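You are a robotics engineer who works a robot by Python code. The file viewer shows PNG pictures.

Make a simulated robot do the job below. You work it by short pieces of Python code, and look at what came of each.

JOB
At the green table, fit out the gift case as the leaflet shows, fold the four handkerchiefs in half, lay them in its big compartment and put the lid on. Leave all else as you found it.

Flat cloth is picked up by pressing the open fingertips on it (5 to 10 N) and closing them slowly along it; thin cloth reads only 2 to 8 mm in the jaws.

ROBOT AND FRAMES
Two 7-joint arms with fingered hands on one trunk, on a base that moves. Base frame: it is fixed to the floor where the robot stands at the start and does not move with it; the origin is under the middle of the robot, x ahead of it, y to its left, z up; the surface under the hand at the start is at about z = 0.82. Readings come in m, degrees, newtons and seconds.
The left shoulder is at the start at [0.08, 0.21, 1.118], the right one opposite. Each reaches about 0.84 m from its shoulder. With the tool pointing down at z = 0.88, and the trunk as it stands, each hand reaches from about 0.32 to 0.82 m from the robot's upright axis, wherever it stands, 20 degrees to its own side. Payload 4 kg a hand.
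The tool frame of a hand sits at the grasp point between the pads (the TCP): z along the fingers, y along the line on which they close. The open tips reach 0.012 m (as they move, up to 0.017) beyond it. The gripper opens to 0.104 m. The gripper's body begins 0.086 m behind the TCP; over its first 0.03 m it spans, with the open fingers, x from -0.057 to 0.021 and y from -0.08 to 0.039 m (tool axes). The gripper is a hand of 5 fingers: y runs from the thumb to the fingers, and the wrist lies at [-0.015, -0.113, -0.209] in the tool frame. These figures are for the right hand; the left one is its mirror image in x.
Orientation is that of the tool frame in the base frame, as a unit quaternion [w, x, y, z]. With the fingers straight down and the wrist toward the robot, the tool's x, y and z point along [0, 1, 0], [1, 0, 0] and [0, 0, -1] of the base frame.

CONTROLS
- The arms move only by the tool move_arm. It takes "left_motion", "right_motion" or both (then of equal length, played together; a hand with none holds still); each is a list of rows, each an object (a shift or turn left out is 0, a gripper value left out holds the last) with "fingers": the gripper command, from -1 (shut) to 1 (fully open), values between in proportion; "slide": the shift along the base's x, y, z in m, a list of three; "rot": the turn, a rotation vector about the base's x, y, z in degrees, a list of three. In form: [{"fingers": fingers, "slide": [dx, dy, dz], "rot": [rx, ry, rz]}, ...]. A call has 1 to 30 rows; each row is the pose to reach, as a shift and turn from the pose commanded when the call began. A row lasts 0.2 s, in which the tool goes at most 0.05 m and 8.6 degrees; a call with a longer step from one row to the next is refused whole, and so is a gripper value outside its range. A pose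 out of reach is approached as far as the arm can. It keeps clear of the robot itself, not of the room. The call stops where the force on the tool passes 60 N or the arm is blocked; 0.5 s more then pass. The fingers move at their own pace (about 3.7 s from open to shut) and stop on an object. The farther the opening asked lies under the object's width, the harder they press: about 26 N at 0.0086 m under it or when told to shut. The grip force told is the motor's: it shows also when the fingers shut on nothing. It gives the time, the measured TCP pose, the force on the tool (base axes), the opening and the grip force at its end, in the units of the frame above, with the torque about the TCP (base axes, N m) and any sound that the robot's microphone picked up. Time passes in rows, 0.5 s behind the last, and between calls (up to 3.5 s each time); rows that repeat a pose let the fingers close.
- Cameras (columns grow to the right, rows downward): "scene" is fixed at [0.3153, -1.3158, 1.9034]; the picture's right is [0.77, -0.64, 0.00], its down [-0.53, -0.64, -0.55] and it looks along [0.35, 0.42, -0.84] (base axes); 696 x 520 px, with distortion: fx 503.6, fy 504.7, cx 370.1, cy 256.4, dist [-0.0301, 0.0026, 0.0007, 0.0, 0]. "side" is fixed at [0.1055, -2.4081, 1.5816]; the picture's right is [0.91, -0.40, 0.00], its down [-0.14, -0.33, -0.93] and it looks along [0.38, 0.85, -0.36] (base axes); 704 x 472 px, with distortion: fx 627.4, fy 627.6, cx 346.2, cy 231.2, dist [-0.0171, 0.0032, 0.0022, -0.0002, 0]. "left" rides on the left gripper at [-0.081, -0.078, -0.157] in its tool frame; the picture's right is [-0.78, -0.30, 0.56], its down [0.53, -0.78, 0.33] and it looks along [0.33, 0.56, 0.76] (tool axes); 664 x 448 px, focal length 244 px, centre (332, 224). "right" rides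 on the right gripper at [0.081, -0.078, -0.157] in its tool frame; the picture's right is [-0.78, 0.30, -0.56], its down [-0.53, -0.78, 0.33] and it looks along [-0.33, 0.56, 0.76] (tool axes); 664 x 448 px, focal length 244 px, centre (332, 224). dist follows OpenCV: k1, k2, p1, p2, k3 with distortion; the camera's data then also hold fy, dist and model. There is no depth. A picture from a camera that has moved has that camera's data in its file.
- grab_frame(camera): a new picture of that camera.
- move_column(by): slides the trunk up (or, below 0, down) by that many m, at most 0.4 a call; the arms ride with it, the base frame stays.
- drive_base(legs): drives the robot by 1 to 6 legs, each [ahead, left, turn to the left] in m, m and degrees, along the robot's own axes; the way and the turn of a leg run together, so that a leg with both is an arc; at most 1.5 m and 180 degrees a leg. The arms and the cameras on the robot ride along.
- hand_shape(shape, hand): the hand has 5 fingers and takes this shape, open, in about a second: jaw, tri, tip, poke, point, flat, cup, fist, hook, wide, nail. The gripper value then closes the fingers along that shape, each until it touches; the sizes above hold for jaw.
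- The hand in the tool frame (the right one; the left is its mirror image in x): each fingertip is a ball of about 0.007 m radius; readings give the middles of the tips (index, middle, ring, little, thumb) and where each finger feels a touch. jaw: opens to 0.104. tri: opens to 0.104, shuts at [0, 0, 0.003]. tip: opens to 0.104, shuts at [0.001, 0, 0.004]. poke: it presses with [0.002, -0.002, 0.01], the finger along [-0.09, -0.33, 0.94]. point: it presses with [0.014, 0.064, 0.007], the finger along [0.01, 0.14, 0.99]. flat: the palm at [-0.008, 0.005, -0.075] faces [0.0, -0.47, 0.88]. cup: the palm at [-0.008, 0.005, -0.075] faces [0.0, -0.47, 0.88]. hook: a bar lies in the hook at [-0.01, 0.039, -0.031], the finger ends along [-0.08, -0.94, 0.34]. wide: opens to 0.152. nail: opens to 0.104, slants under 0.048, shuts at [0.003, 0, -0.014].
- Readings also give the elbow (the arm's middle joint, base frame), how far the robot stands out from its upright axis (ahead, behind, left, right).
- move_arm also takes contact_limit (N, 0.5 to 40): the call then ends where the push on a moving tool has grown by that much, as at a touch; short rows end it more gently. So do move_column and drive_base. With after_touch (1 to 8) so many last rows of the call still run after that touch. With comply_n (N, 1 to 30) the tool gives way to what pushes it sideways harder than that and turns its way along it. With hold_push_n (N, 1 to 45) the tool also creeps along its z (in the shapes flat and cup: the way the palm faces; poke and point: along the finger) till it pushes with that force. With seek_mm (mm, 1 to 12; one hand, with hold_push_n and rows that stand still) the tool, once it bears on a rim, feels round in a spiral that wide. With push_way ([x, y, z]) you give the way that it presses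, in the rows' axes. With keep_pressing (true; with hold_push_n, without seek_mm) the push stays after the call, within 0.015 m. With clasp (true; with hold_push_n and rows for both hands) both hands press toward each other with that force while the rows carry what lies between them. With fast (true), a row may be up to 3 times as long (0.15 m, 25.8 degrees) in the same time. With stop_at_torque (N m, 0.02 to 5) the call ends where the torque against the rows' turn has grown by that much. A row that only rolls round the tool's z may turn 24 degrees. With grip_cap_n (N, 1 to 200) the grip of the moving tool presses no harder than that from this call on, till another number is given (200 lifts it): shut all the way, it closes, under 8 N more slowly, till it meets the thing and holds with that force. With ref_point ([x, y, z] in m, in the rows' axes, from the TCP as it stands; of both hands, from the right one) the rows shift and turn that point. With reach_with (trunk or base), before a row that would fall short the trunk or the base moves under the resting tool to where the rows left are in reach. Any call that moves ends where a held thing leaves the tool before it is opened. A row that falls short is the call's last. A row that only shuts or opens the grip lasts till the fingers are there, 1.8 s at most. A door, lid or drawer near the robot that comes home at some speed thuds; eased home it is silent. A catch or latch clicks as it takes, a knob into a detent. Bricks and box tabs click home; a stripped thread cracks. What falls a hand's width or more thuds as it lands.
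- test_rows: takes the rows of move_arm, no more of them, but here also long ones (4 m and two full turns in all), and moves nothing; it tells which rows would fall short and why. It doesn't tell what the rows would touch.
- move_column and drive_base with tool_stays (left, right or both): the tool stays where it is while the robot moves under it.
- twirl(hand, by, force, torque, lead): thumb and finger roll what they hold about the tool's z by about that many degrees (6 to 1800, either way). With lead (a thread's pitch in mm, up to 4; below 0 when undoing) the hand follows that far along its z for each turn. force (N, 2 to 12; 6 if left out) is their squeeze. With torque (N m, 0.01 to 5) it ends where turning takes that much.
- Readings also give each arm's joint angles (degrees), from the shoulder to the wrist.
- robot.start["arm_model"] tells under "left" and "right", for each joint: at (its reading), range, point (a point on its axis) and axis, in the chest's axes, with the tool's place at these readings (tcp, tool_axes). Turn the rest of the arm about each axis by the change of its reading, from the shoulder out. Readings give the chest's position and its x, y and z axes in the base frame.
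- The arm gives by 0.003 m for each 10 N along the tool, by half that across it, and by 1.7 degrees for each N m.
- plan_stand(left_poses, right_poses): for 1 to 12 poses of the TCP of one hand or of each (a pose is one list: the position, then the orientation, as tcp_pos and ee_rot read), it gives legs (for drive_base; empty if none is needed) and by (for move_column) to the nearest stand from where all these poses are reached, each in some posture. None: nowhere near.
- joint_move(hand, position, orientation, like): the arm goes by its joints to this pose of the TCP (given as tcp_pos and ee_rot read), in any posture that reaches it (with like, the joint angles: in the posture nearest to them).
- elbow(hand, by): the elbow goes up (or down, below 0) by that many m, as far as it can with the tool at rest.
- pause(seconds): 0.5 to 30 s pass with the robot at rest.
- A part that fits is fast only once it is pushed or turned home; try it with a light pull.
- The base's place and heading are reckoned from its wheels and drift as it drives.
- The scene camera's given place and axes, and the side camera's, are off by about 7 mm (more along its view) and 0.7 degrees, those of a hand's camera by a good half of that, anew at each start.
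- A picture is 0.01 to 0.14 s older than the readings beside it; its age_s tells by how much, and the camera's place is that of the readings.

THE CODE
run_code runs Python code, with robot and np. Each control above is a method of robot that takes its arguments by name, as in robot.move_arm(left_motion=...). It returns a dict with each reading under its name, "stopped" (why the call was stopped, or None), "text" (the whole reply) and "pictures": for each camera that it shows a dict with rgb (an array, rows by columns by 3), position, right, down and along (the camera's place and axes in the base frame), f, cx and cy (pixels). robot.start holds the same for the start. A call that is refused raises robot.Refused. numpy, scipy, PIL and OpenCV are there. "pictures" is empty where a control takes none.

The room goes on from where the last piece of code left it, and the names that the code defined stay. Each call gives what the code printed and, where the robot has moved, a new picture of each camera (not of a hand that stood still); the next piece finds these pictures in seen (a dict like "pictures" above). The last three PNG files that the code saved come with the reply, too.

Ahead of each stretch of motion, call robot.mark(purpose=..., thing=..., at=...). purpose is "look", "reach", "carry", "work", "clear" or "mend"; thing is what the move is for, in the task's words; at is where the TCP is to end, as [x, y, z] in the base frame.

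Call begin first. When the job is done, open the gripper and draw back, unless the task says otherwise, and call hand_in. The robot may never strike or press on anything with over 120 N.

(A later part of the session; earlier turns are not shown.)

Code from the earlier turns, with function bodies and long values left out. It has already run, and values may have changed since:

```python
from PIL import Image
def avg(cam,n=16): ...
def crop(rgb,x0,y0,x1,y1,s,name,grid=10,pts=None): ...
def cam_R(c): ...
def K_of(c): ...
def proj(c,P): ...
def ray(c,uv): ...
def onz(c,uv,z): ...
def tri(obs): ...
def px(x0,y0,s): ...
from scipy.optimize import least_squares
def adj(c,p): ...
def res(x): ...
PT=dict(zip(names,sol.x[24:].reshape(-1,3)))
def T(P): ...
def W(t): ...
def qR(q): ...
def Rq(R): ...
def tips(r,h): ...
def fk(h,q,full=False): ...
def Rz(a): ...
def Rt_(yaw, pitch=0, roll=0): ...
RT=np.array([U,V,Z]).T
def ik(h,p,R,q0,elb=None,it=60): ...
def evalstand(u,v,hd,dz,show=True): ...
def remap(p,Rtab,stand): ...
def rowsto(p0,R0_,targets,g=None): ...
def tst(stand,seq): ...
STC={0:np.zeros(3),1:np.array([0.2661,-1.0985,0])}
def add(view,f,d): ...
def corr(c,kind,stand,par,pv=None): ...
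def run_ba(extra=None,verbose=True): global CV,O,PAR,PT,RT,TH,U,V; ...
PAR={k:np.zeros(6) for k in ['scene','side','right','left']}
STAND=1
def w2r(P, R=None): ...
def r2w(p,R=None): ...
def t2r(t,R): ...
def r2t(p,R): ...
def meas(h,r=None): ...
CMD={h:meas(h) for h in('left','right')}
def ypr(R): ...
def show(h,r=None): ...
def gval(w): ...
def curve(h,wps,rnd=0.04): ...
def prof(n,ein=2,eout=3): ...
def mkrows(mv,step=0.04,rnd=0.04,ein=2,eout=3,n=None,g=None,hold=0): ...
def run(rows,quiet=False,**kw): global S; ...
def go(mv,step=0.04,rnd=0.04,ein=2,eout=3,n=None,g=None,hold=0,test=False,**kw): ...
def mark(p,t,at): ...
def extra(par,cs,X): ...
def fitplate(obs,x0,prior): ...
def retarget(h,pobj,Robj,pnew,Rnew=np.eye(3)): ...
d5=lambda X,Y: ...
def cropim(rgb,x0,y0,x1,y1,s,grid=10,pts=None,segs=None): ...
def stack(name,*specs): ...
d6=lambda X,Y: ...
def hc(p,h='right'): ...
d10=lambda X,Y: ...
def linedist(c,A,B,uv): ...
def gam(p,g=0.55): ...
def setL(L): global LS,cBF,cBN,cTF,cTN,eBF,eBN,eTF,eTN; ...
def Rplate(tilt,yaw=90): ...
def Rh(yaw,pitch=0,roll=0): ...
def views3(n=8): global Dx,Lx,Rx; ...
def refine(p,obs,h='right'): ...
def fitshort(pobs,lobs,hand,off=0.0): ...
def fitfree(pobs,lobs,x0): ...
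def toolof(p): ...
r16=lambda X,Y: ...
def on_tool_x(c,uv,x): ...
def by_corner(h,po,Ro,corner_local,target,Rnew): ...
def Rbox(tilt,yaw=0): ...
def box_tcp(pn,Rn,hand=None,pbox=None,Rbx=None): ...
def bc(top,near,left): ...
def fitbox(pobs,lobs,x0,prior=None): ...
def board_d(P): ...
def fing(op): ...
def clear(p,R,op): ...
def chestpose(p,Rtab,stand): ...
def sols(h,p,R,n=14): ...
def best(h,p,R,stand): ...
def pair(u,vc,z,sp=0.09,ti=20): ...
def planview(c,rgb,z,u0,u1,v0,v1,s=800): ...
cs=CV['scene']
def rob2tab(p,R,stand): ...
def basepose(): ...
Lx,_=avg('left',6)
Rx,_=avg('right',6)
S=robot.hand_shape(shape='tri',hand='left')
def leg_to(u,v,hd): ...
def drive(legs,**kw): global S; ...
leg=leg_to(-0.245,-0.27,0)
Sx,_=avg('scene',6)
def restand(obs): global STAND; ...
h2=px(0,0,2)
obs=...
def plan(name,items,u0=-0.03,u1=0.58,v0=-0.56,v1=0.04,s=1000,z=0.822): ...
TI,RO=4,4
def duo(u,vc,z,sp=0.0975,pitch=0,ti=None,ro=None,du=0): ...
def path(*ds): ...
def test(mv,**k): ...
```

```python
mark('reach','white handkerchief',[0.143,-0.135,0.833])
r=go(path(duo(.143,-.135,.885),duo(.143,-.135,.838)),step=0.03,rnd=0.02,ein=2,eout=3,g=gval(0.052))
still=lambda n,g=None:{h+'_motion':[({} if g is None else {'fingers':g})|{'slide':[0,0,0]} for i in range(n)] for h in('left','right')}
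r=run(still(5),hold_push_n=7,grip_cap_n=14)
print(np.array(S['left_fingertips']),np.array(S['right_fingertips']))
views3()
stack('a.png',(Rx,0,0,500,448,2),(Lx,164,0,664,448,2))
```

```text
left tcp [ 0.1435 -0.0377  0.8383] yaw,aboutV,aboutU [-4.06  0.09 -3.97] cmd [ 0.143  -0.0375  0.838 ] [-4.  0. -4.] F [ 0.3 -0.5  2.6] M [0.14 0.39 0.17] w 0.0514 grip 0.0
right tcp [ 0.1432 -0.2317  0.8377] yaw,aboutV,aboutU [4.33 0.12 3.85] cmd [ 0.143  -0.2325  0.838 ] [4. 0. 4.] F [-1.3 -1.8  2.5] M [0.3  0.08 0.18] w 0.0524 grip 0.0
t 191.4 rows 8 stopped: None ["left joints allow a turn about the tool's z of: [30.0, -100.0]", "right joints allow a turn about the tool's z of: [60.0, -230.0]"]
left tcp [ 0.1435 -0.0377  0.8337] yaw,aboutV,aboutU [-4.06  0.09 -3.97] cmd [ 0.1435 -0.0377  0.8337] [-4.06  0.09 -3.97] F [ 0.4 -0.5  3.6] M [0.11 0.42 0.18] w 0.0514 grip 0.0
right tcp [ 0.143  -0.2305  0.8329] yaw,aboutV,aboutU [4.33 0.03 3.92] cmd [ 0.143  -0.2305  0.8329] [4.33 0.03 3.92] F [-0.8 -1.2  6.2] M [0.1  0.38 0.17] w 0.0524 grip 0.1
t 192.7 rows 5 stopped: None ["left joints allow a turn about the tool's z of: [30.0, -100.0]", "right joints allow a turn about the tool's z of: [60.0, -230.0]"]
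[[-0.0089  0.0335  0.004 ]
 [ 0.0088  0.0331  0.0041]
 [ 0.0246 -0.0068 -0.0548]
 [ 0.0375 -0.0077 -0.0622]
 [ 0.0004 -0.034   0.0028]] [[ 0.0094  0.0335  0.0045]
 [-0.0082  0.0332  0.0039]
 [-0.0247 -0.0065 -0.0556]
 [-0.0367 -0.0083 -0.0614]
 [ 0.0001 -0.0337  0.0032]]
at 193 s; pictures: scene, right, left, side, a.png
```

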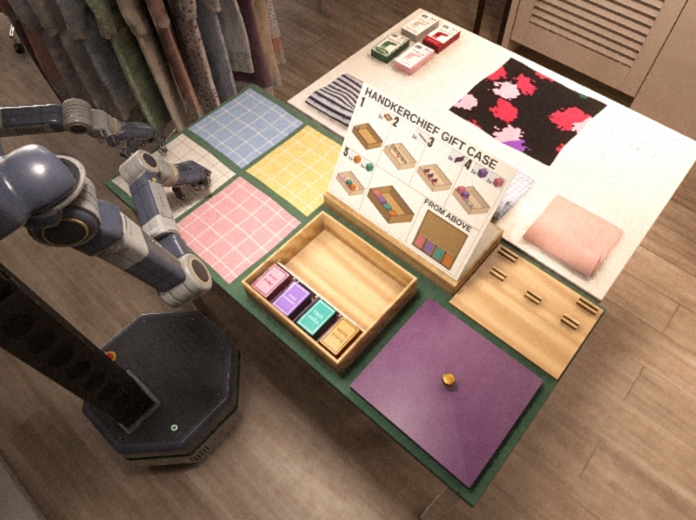

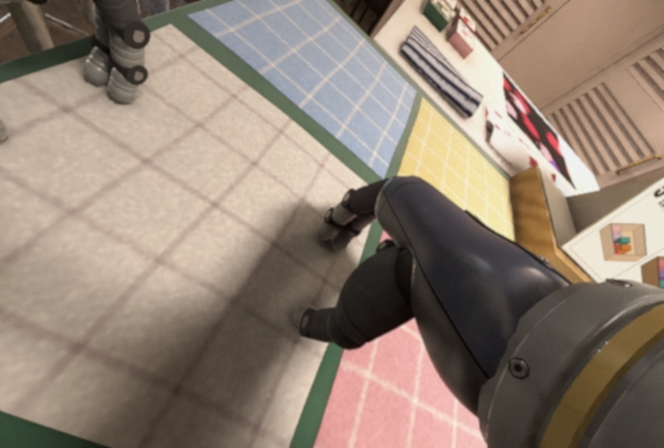

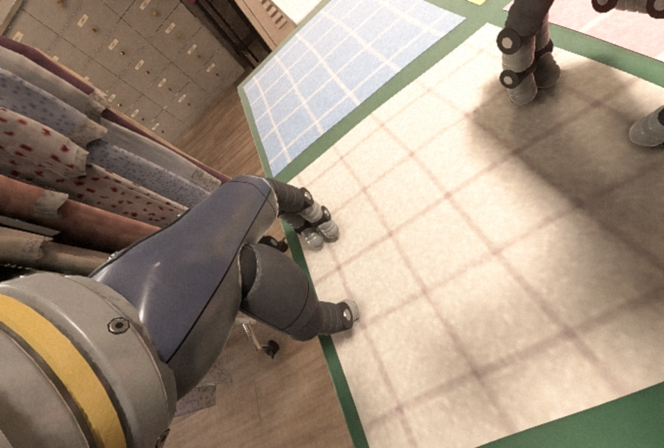

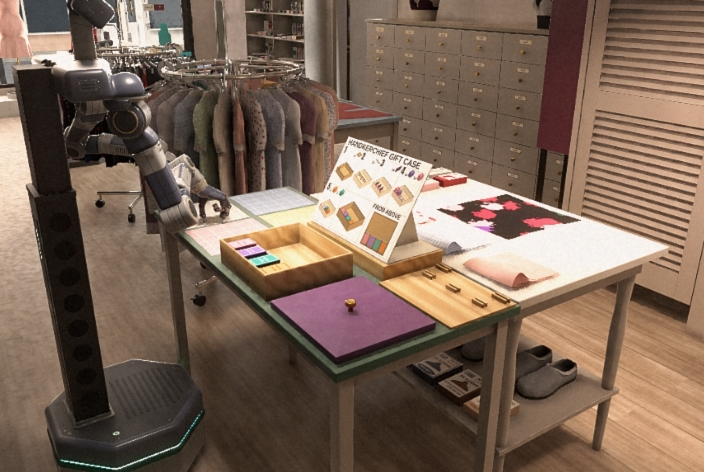

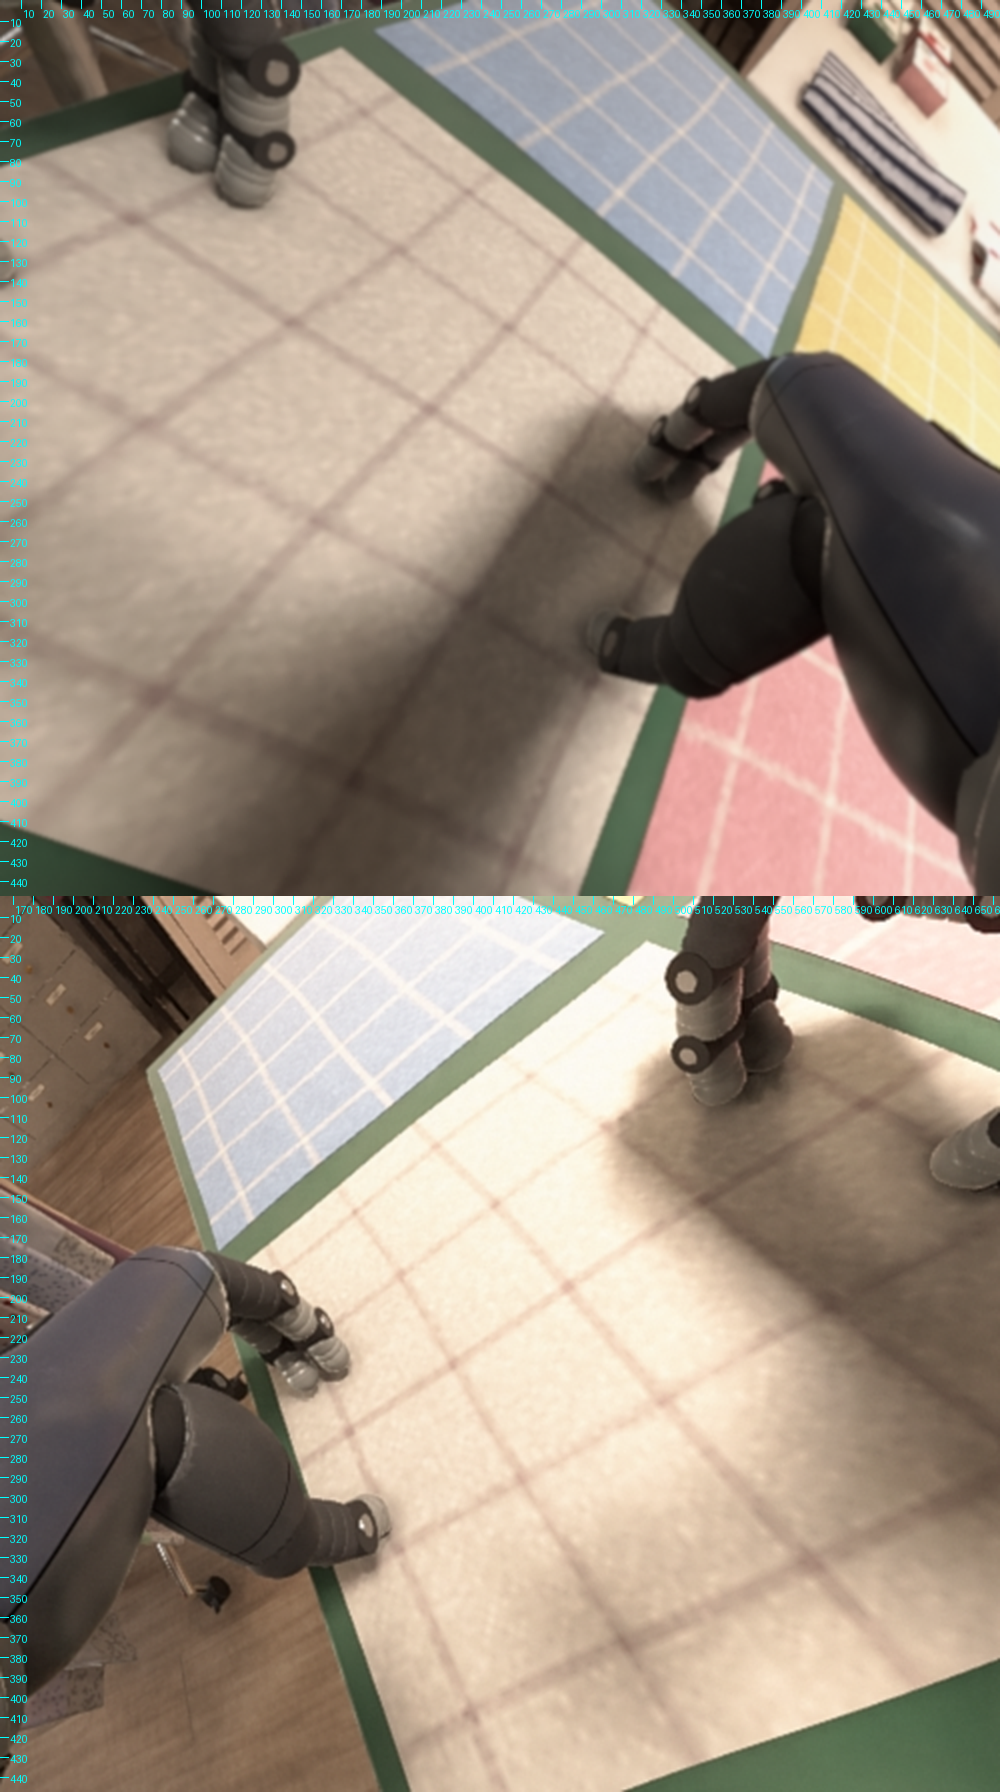

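```python
def pinchrows(w0,pre=4,dw=0.004,shift=None):
    ws=list(np.arange(w0-dw,0.0115,-dw)); rows=[{'slide':[0.,0.,0.]} for i in range(pre)]
    rows+=[{'slide':[0.,0.,0.],'fingers':gval(w)} for w in ws]+[{'slide':[0.,0.,0.],'fingers':-1}]*2
    return {'left_motion':rows,'right_motion':[dict(r_) for r_ in rows]}
mark('work','white handkerchief',[0.143,-0.135,0.832])
r=run(pinchrows(0.052),hold_push_n=9,grip_cap_n=14)
print(np.array(S['left_fingertips']),np.array(S['right_fingertips']))
views3()
stack('a.png',(Rx,0,0,500,448,2),(Lx,164,0,664,448,2))
```

```text
left tcp [ 0.1452 -0.0386  0.8335] yaw,aboutV,aboutU [-4.04 -0.55 -4.  ] cmd [ 0.1452 -0.0386  0.8335] [-4.04 -0.55 -4.  ] F [-0.7 -0.7  4.4] M [0.23 0.39 0.19] w 0.0459 grip 0.0
right tcp [ 0.1449 -0.2304  0.8328] yaw,aboutV,aboutU [ 4.38 -0.62  3.84] cmd [ 0.1449 -0.2304  0.8328] [ 4.38 -0.62  3.84] F [-0.7  0.2  2.4] M [0.02 0.08 0.09] w 0.0503 grip 0.0
t 194.8 rows 16 stopped: stopped in row 5 (right hand): the held thing left the tool; the commanded pose is now the measured one ['left_touch: [-, [0.0132, 0.0291, 0.012], -, -, -]', "left joints allow a turn about the tool's z of: [40.0, -100.0]", "right joints allow a turn about the tool's z of: [70.0, -230.0]", 'stopped in row 5 (right hand): the held thing left the tool; the commanded pose is now the measured one']
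[[-0.0086  0.0308  0.0043]
 [ 0.0092  0.0302  0.0036]
 [ 0.0251 -0.0075 -0.0563]
 [ 0.0361 -0.0083 -0.0632]
 [ 0.     -0.033   0.0031]] [[ 0.0083  0.0311  0.0031]
 [-0.0097  0.0306  0.0048]
 [-0.0235 -0.0069 -0.0565]
 [-0.0366 -0.0088 -0.0619]
 [-0.0002 -0.037   0.0029]]
at 195 s; pictures: scene, left, side, a.png
```

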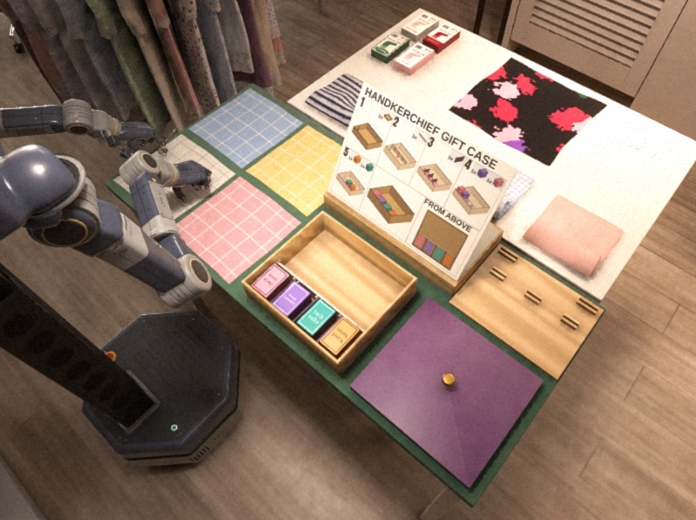

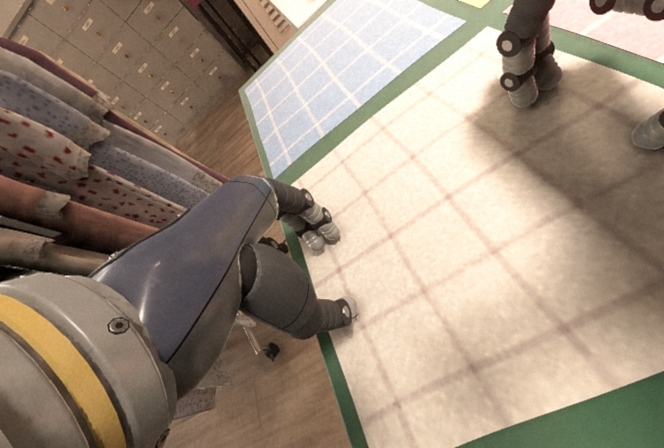

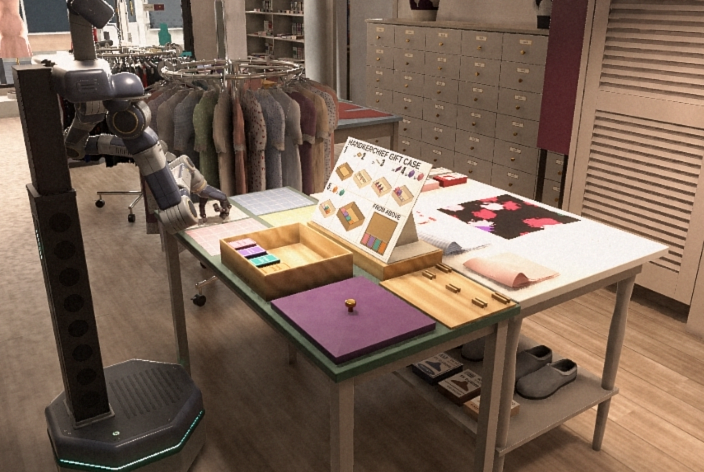

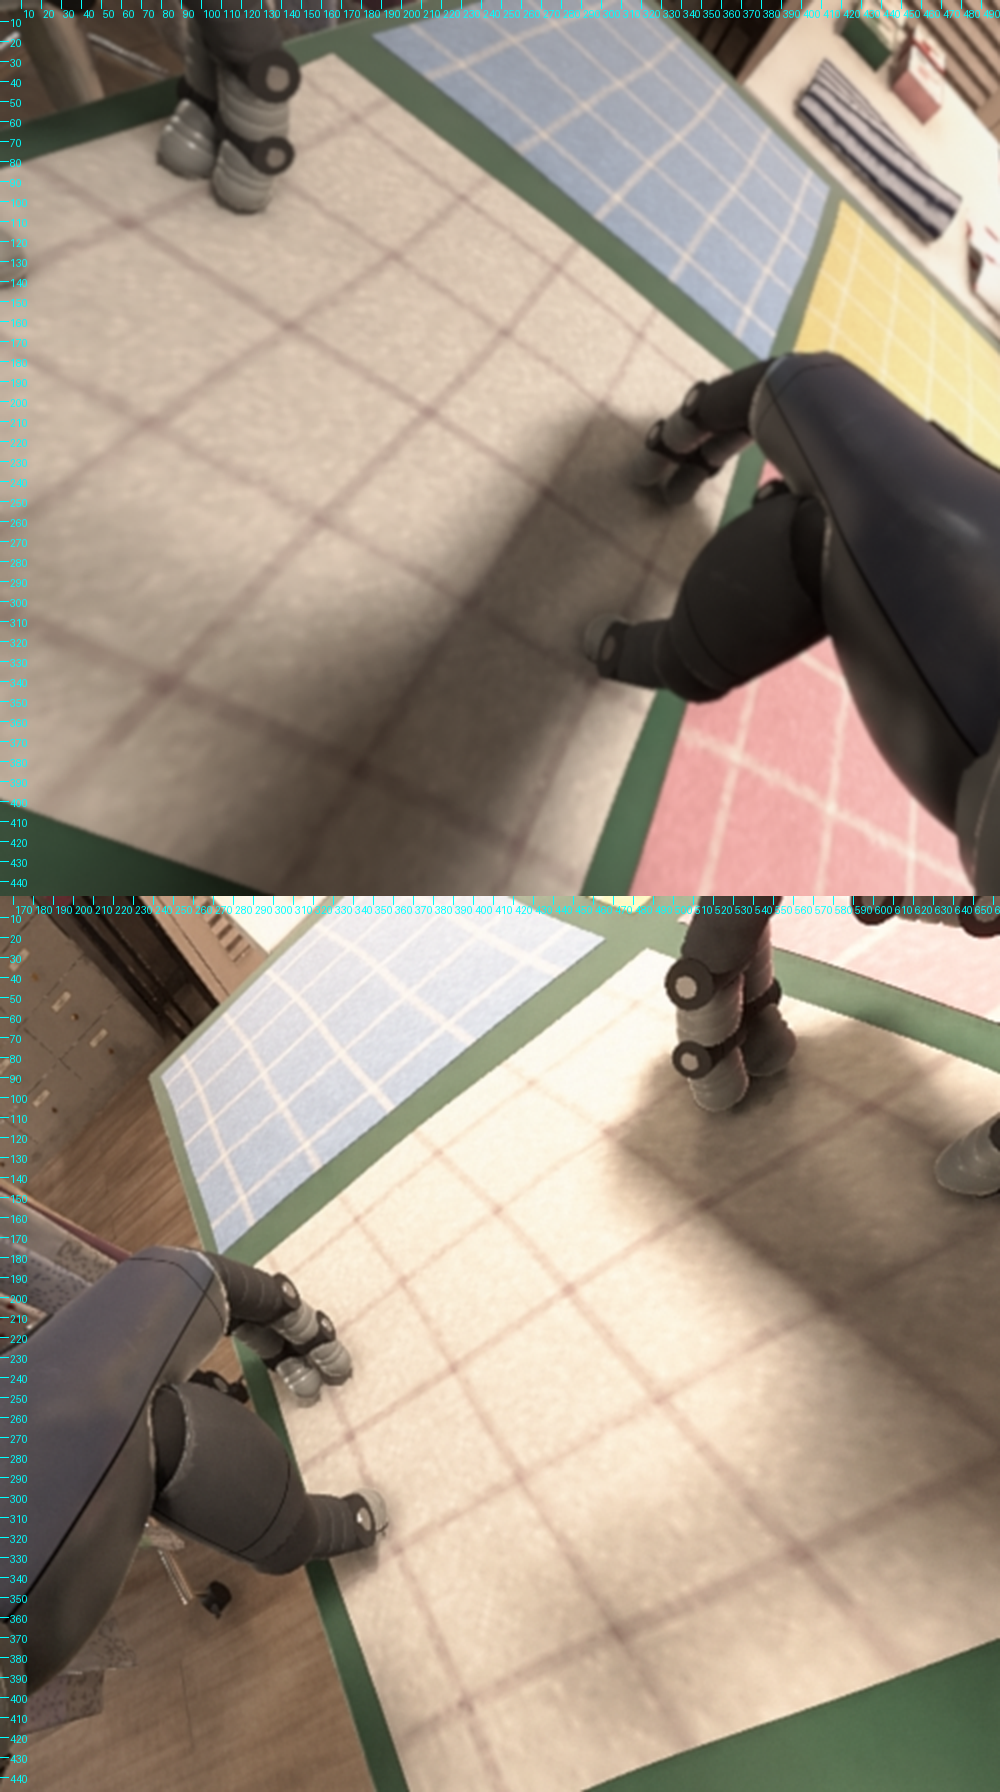

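```python
rows=[{'slide':[0.,0.,0.]}]*3+[{'slide':[0.,0.,0.],'fingers':-1}]*2
r=run({'left_motion':rows,'right_motion':rows},hold_push_n=8,grip_cap_n=14)
print(np.array(S['left_fingertips']),np.array(S['right_fingertips']))
views3()
stack('a.png',(Rx,0,0,500,448,2),(Lx,164,0,664,448,2))
```

```text
left tcp [ 0.1447 -0.0396  0.8307] yaw,aboutV,aboutU [-4.21 -0.4  -3.99] cmd [ 0.1447 -0.0396  0.8307] [-4.21 -0.4  -3.99] F [-0.4 -2.2  9.6] M [0.48 0.74 0.16] w 0.0048 grip 14.1
right tcp [ 0.145  -0.231   0.8299] yaw,aboutV,aboutU [ 4.3  -0.63  4.01] cmd [ 0.145  -0.231   0.8299] [ 4.3  -0.63  4.01] F [-0.1 -0.4  7.9] M [0.21 0.08 0.19] w 0.0095 grip 13.6
t 198.7 rows 5 stopped: None ["left joints allow a turn about the tool's z of: [40.0, -100.0]", "right joints allow a turn about the tool's z of: [70.0, -70.0]"]
[[-0.0087 -0.0027  0.0019]
 [ 0.0089  0.0103  0.0011]
 [ 0.025  -0.0049 -0.0648]
 [ 0.037  -0.0053 -0.0701]
 [ 0.0024 -0.0083  0.0011]] [[ 0.0069 -0.0029  0.0029]
 [-0.0092  0.0133  0.0019]
 [-0.0251 -0.0057 -0.0651]
 [-0.0364 -0.0064 -0.0698]
 [-0.0023 -0.008  -0.0002]]
at 199 s; pictures: scene, right, left, side, a.png
```

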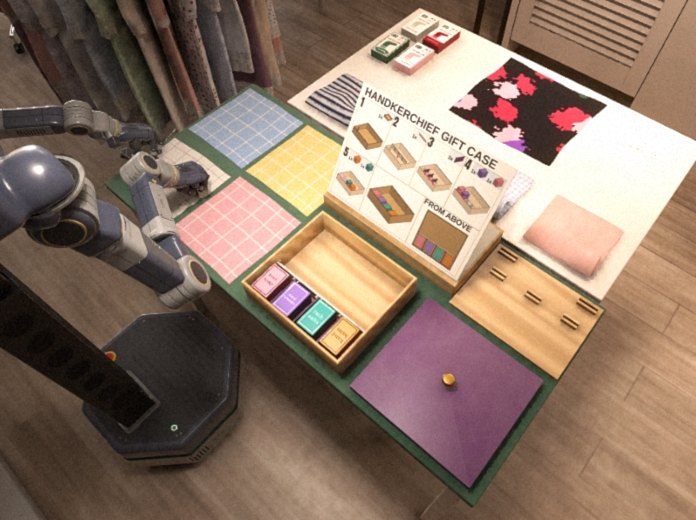

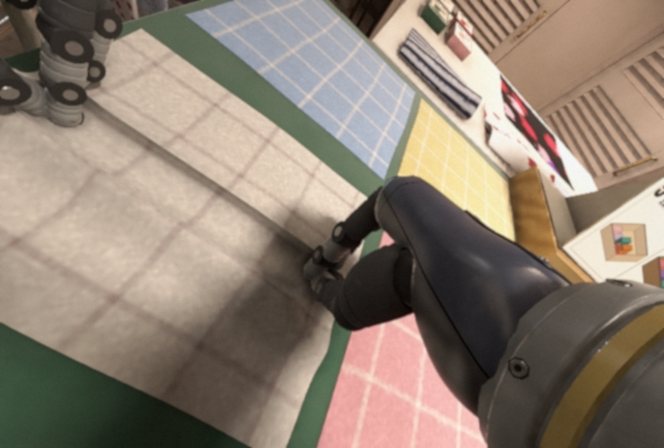

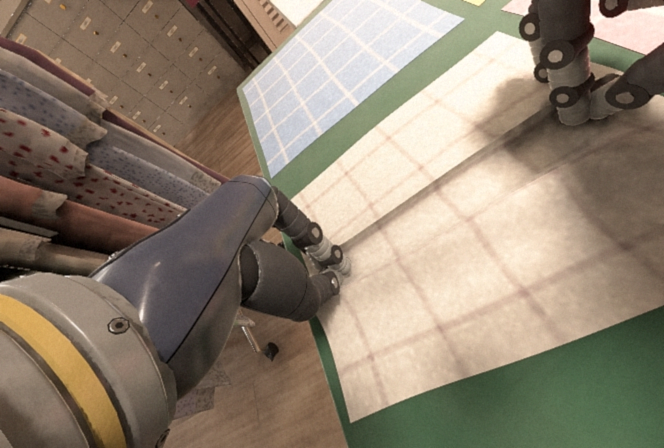

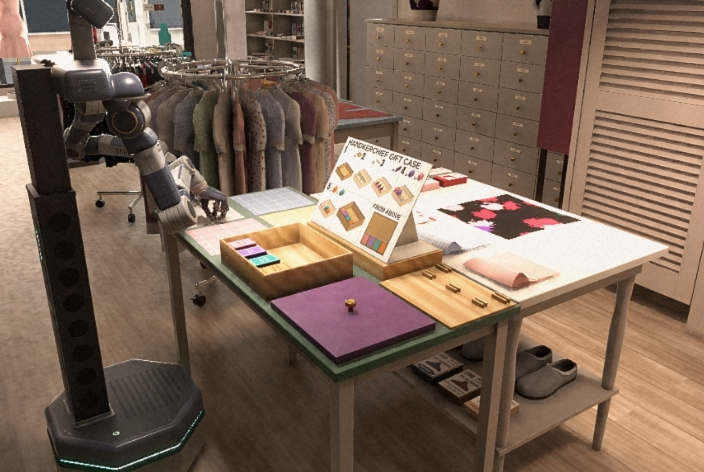

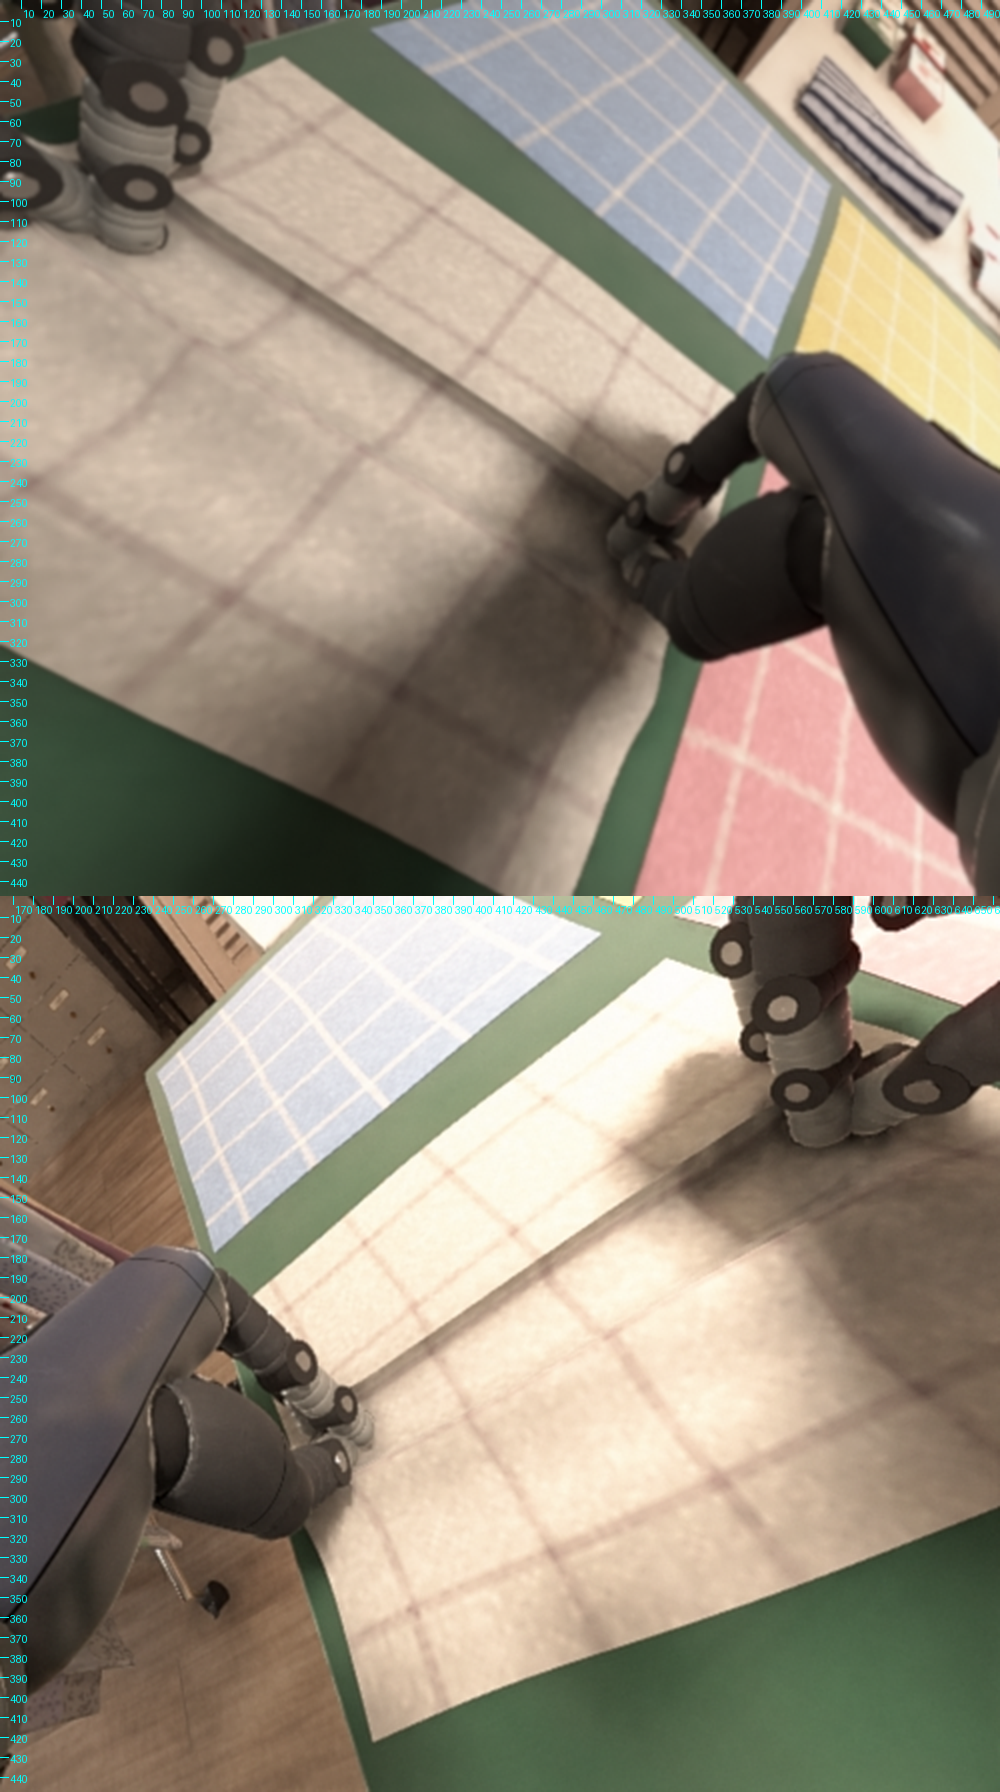

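```python
Rx,_=avg('right',12); Lx,_=avg('left',12)
stack('a.png',(gam(Rx,0.7),0,20,200,180,6),(gam(Rx,0.55),240,200,400,340,6))
stack('b.png',(gam(Lx,1.3),464,20,664,180,6),(gam(Lx,1.2),260,200,420,340,6))
plan('c.png',[(hc(Lx,'left'),Lx),(hc(Rx),Rx)],u0=-0.01,u1=0.31,v0=-0.30,v1=0.02,s=2200)
```

```text
at 199 s; pictures: a.png, b.png, c.png
```

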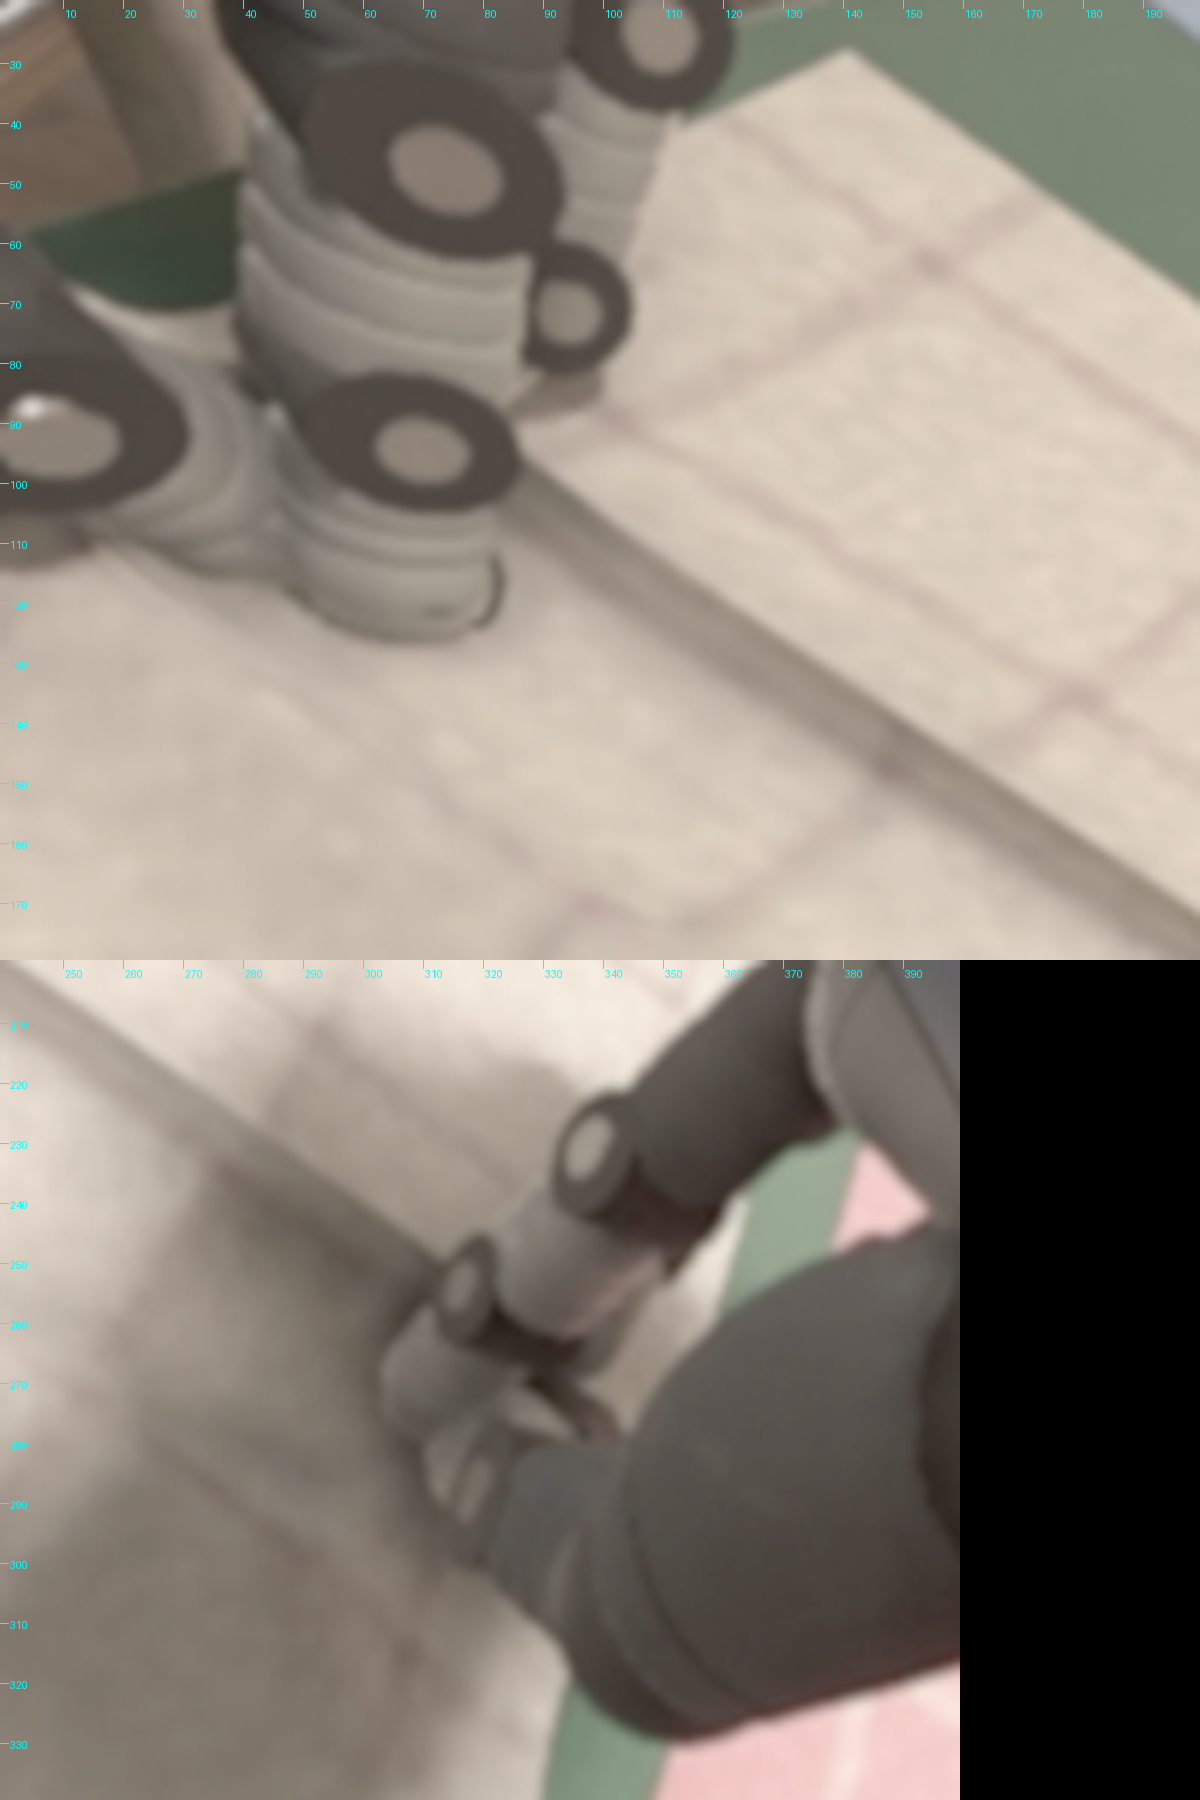

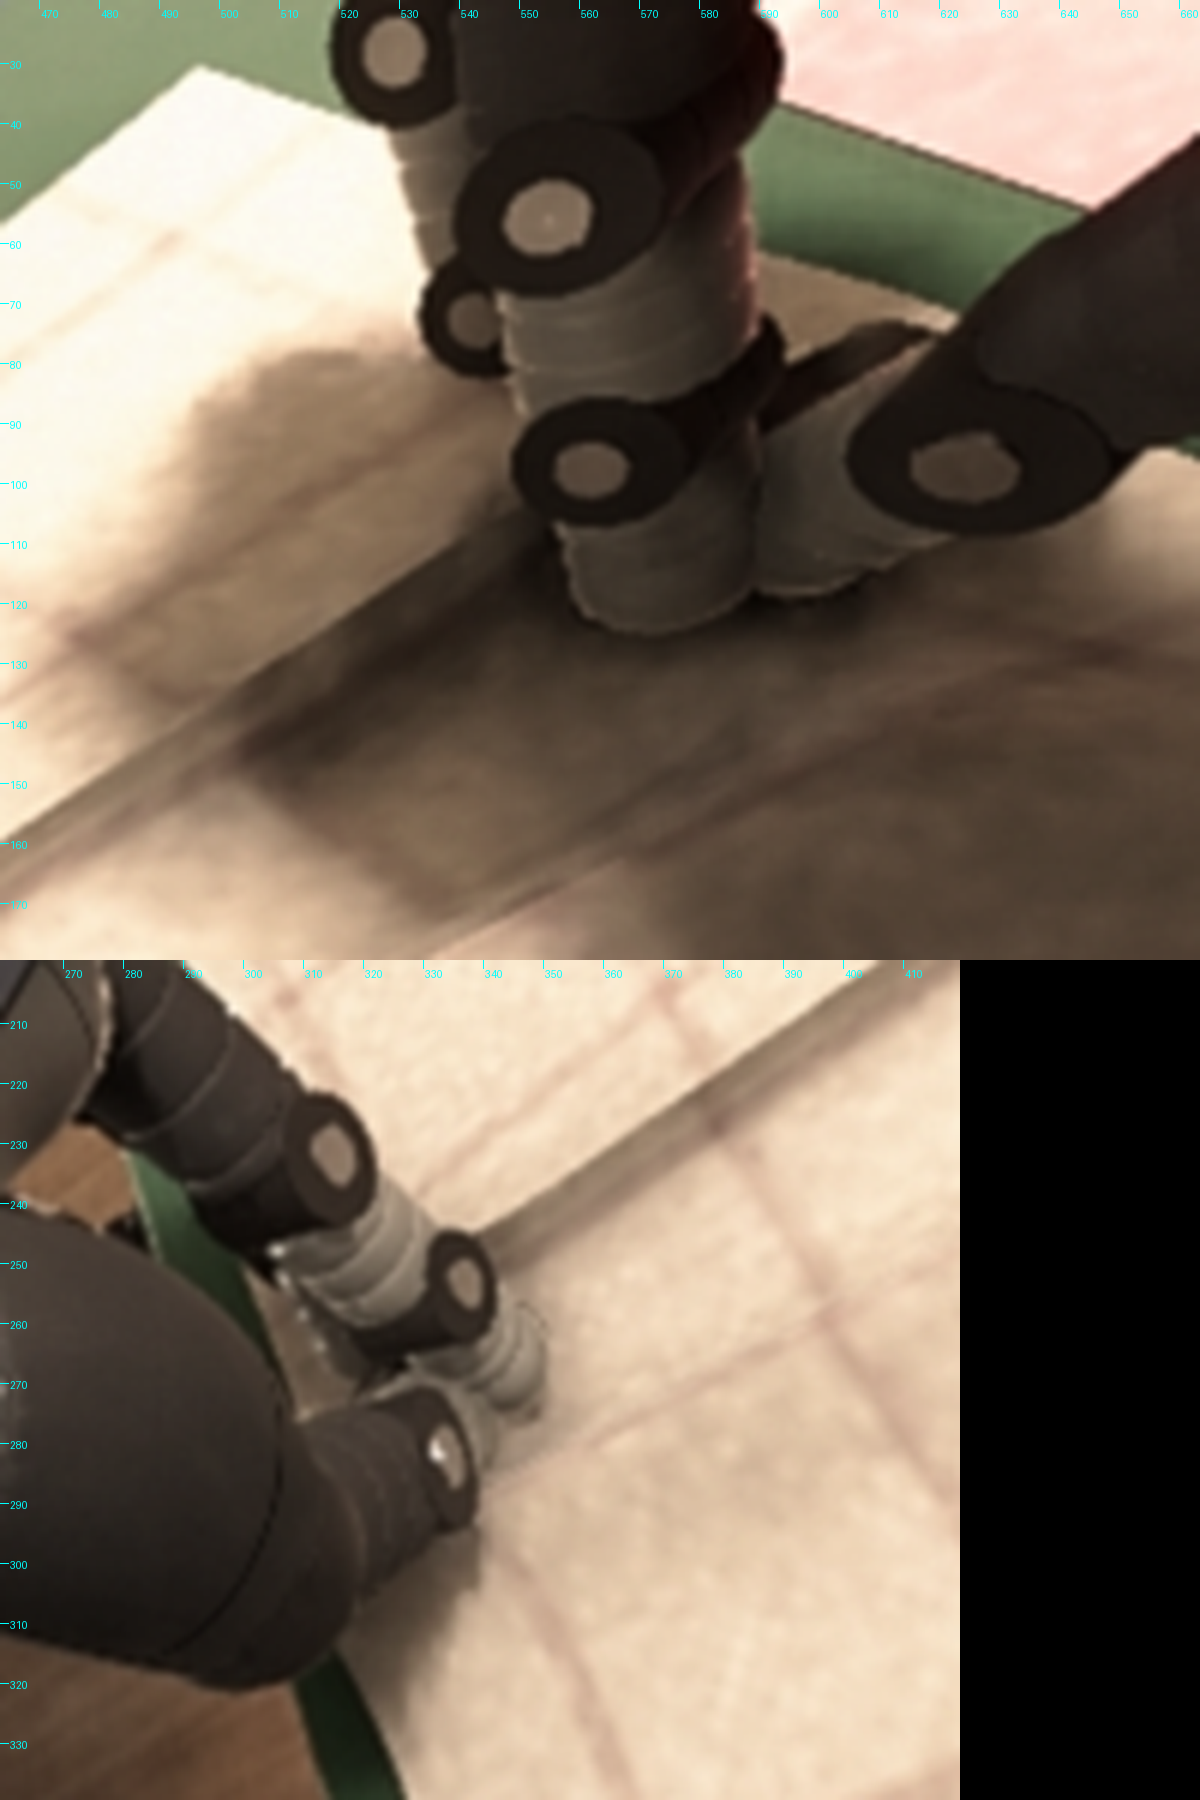

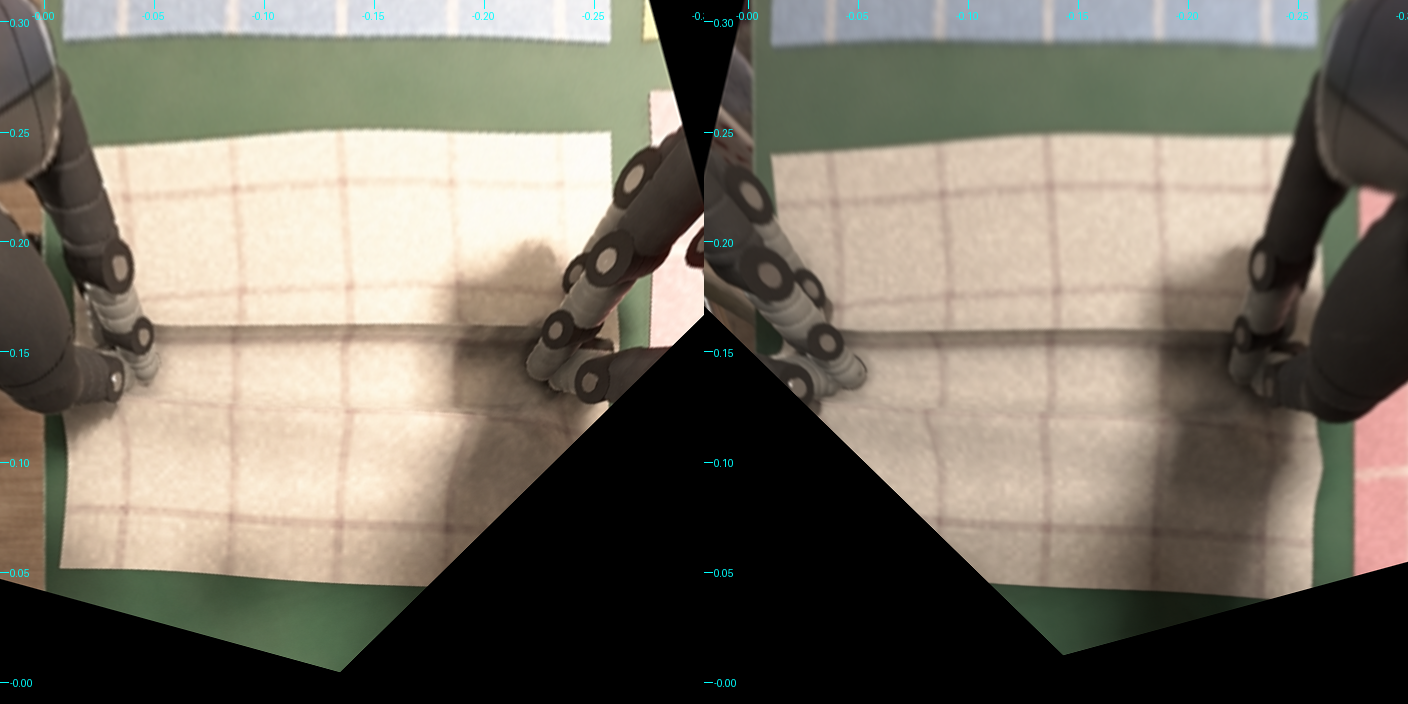

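```python
mark('work','white handkerchief',[0.145,-0.135,0.865])
r=go(path(duo(.145,-.135,.865,sp=0.096)),step=0.012,ein=2,eout=1)
print(np.array(S['left_fingertips']),np.array(S['right_fingertips']))
views3()
stack('a.png',(Rx,0,0,500,448,2),(Lx,164,0,664,448,2))
```

```text
left tcp [ 0.1457 -0.0379  0.8625] yaw,aboutV,aboutU [-4.22 -0.   -3.73] cmd [ 0.145 -0.039  0.865] [-4.  0. -4.] F [ 1.5 -1.7  1.1] M [0.23 0.33 0.19] w 0.0027 grip 13.7
right tcp [ 0.1453 -0.2301  0.8629] yaw,aboutV,aboutU [4.33 0.19 3.94] cmd [ 0.145 -0.231  0.865] [4. 0. 4.] F [ 0.2 -1.9  0.2] M [ 0.41 -0.02  0.29] w 0.0058 grip 13.8
t 200.2 rows 5 stopped: None ["left joints allow a turn about the tool's z of: [30.0, -60.0]", "right joints allow a turn about the tool's z of: [50.0, -230.0]"]
[[-0.0087 -0.0027  0.0019]
 [ 0.0089  0.0103  0.0011]
 [ 0.0257 -0.0044 -0.0656]
 [ 0.037  -0.0053 -0.0701]
 [ 0.0023 -0.0046  0.0007]] [[ 0.0072 -0.002   0.0018]
 [-0.0084  0.0108  0.0007]
 [-0.0249 -0.0049 -0.0648]
 [-0.0364 -0.0064 -0.0698]
 [-0.0025 -0.0038 -0.0005]]
at 200 s; pictures: scene, right, left, side, a.png
```

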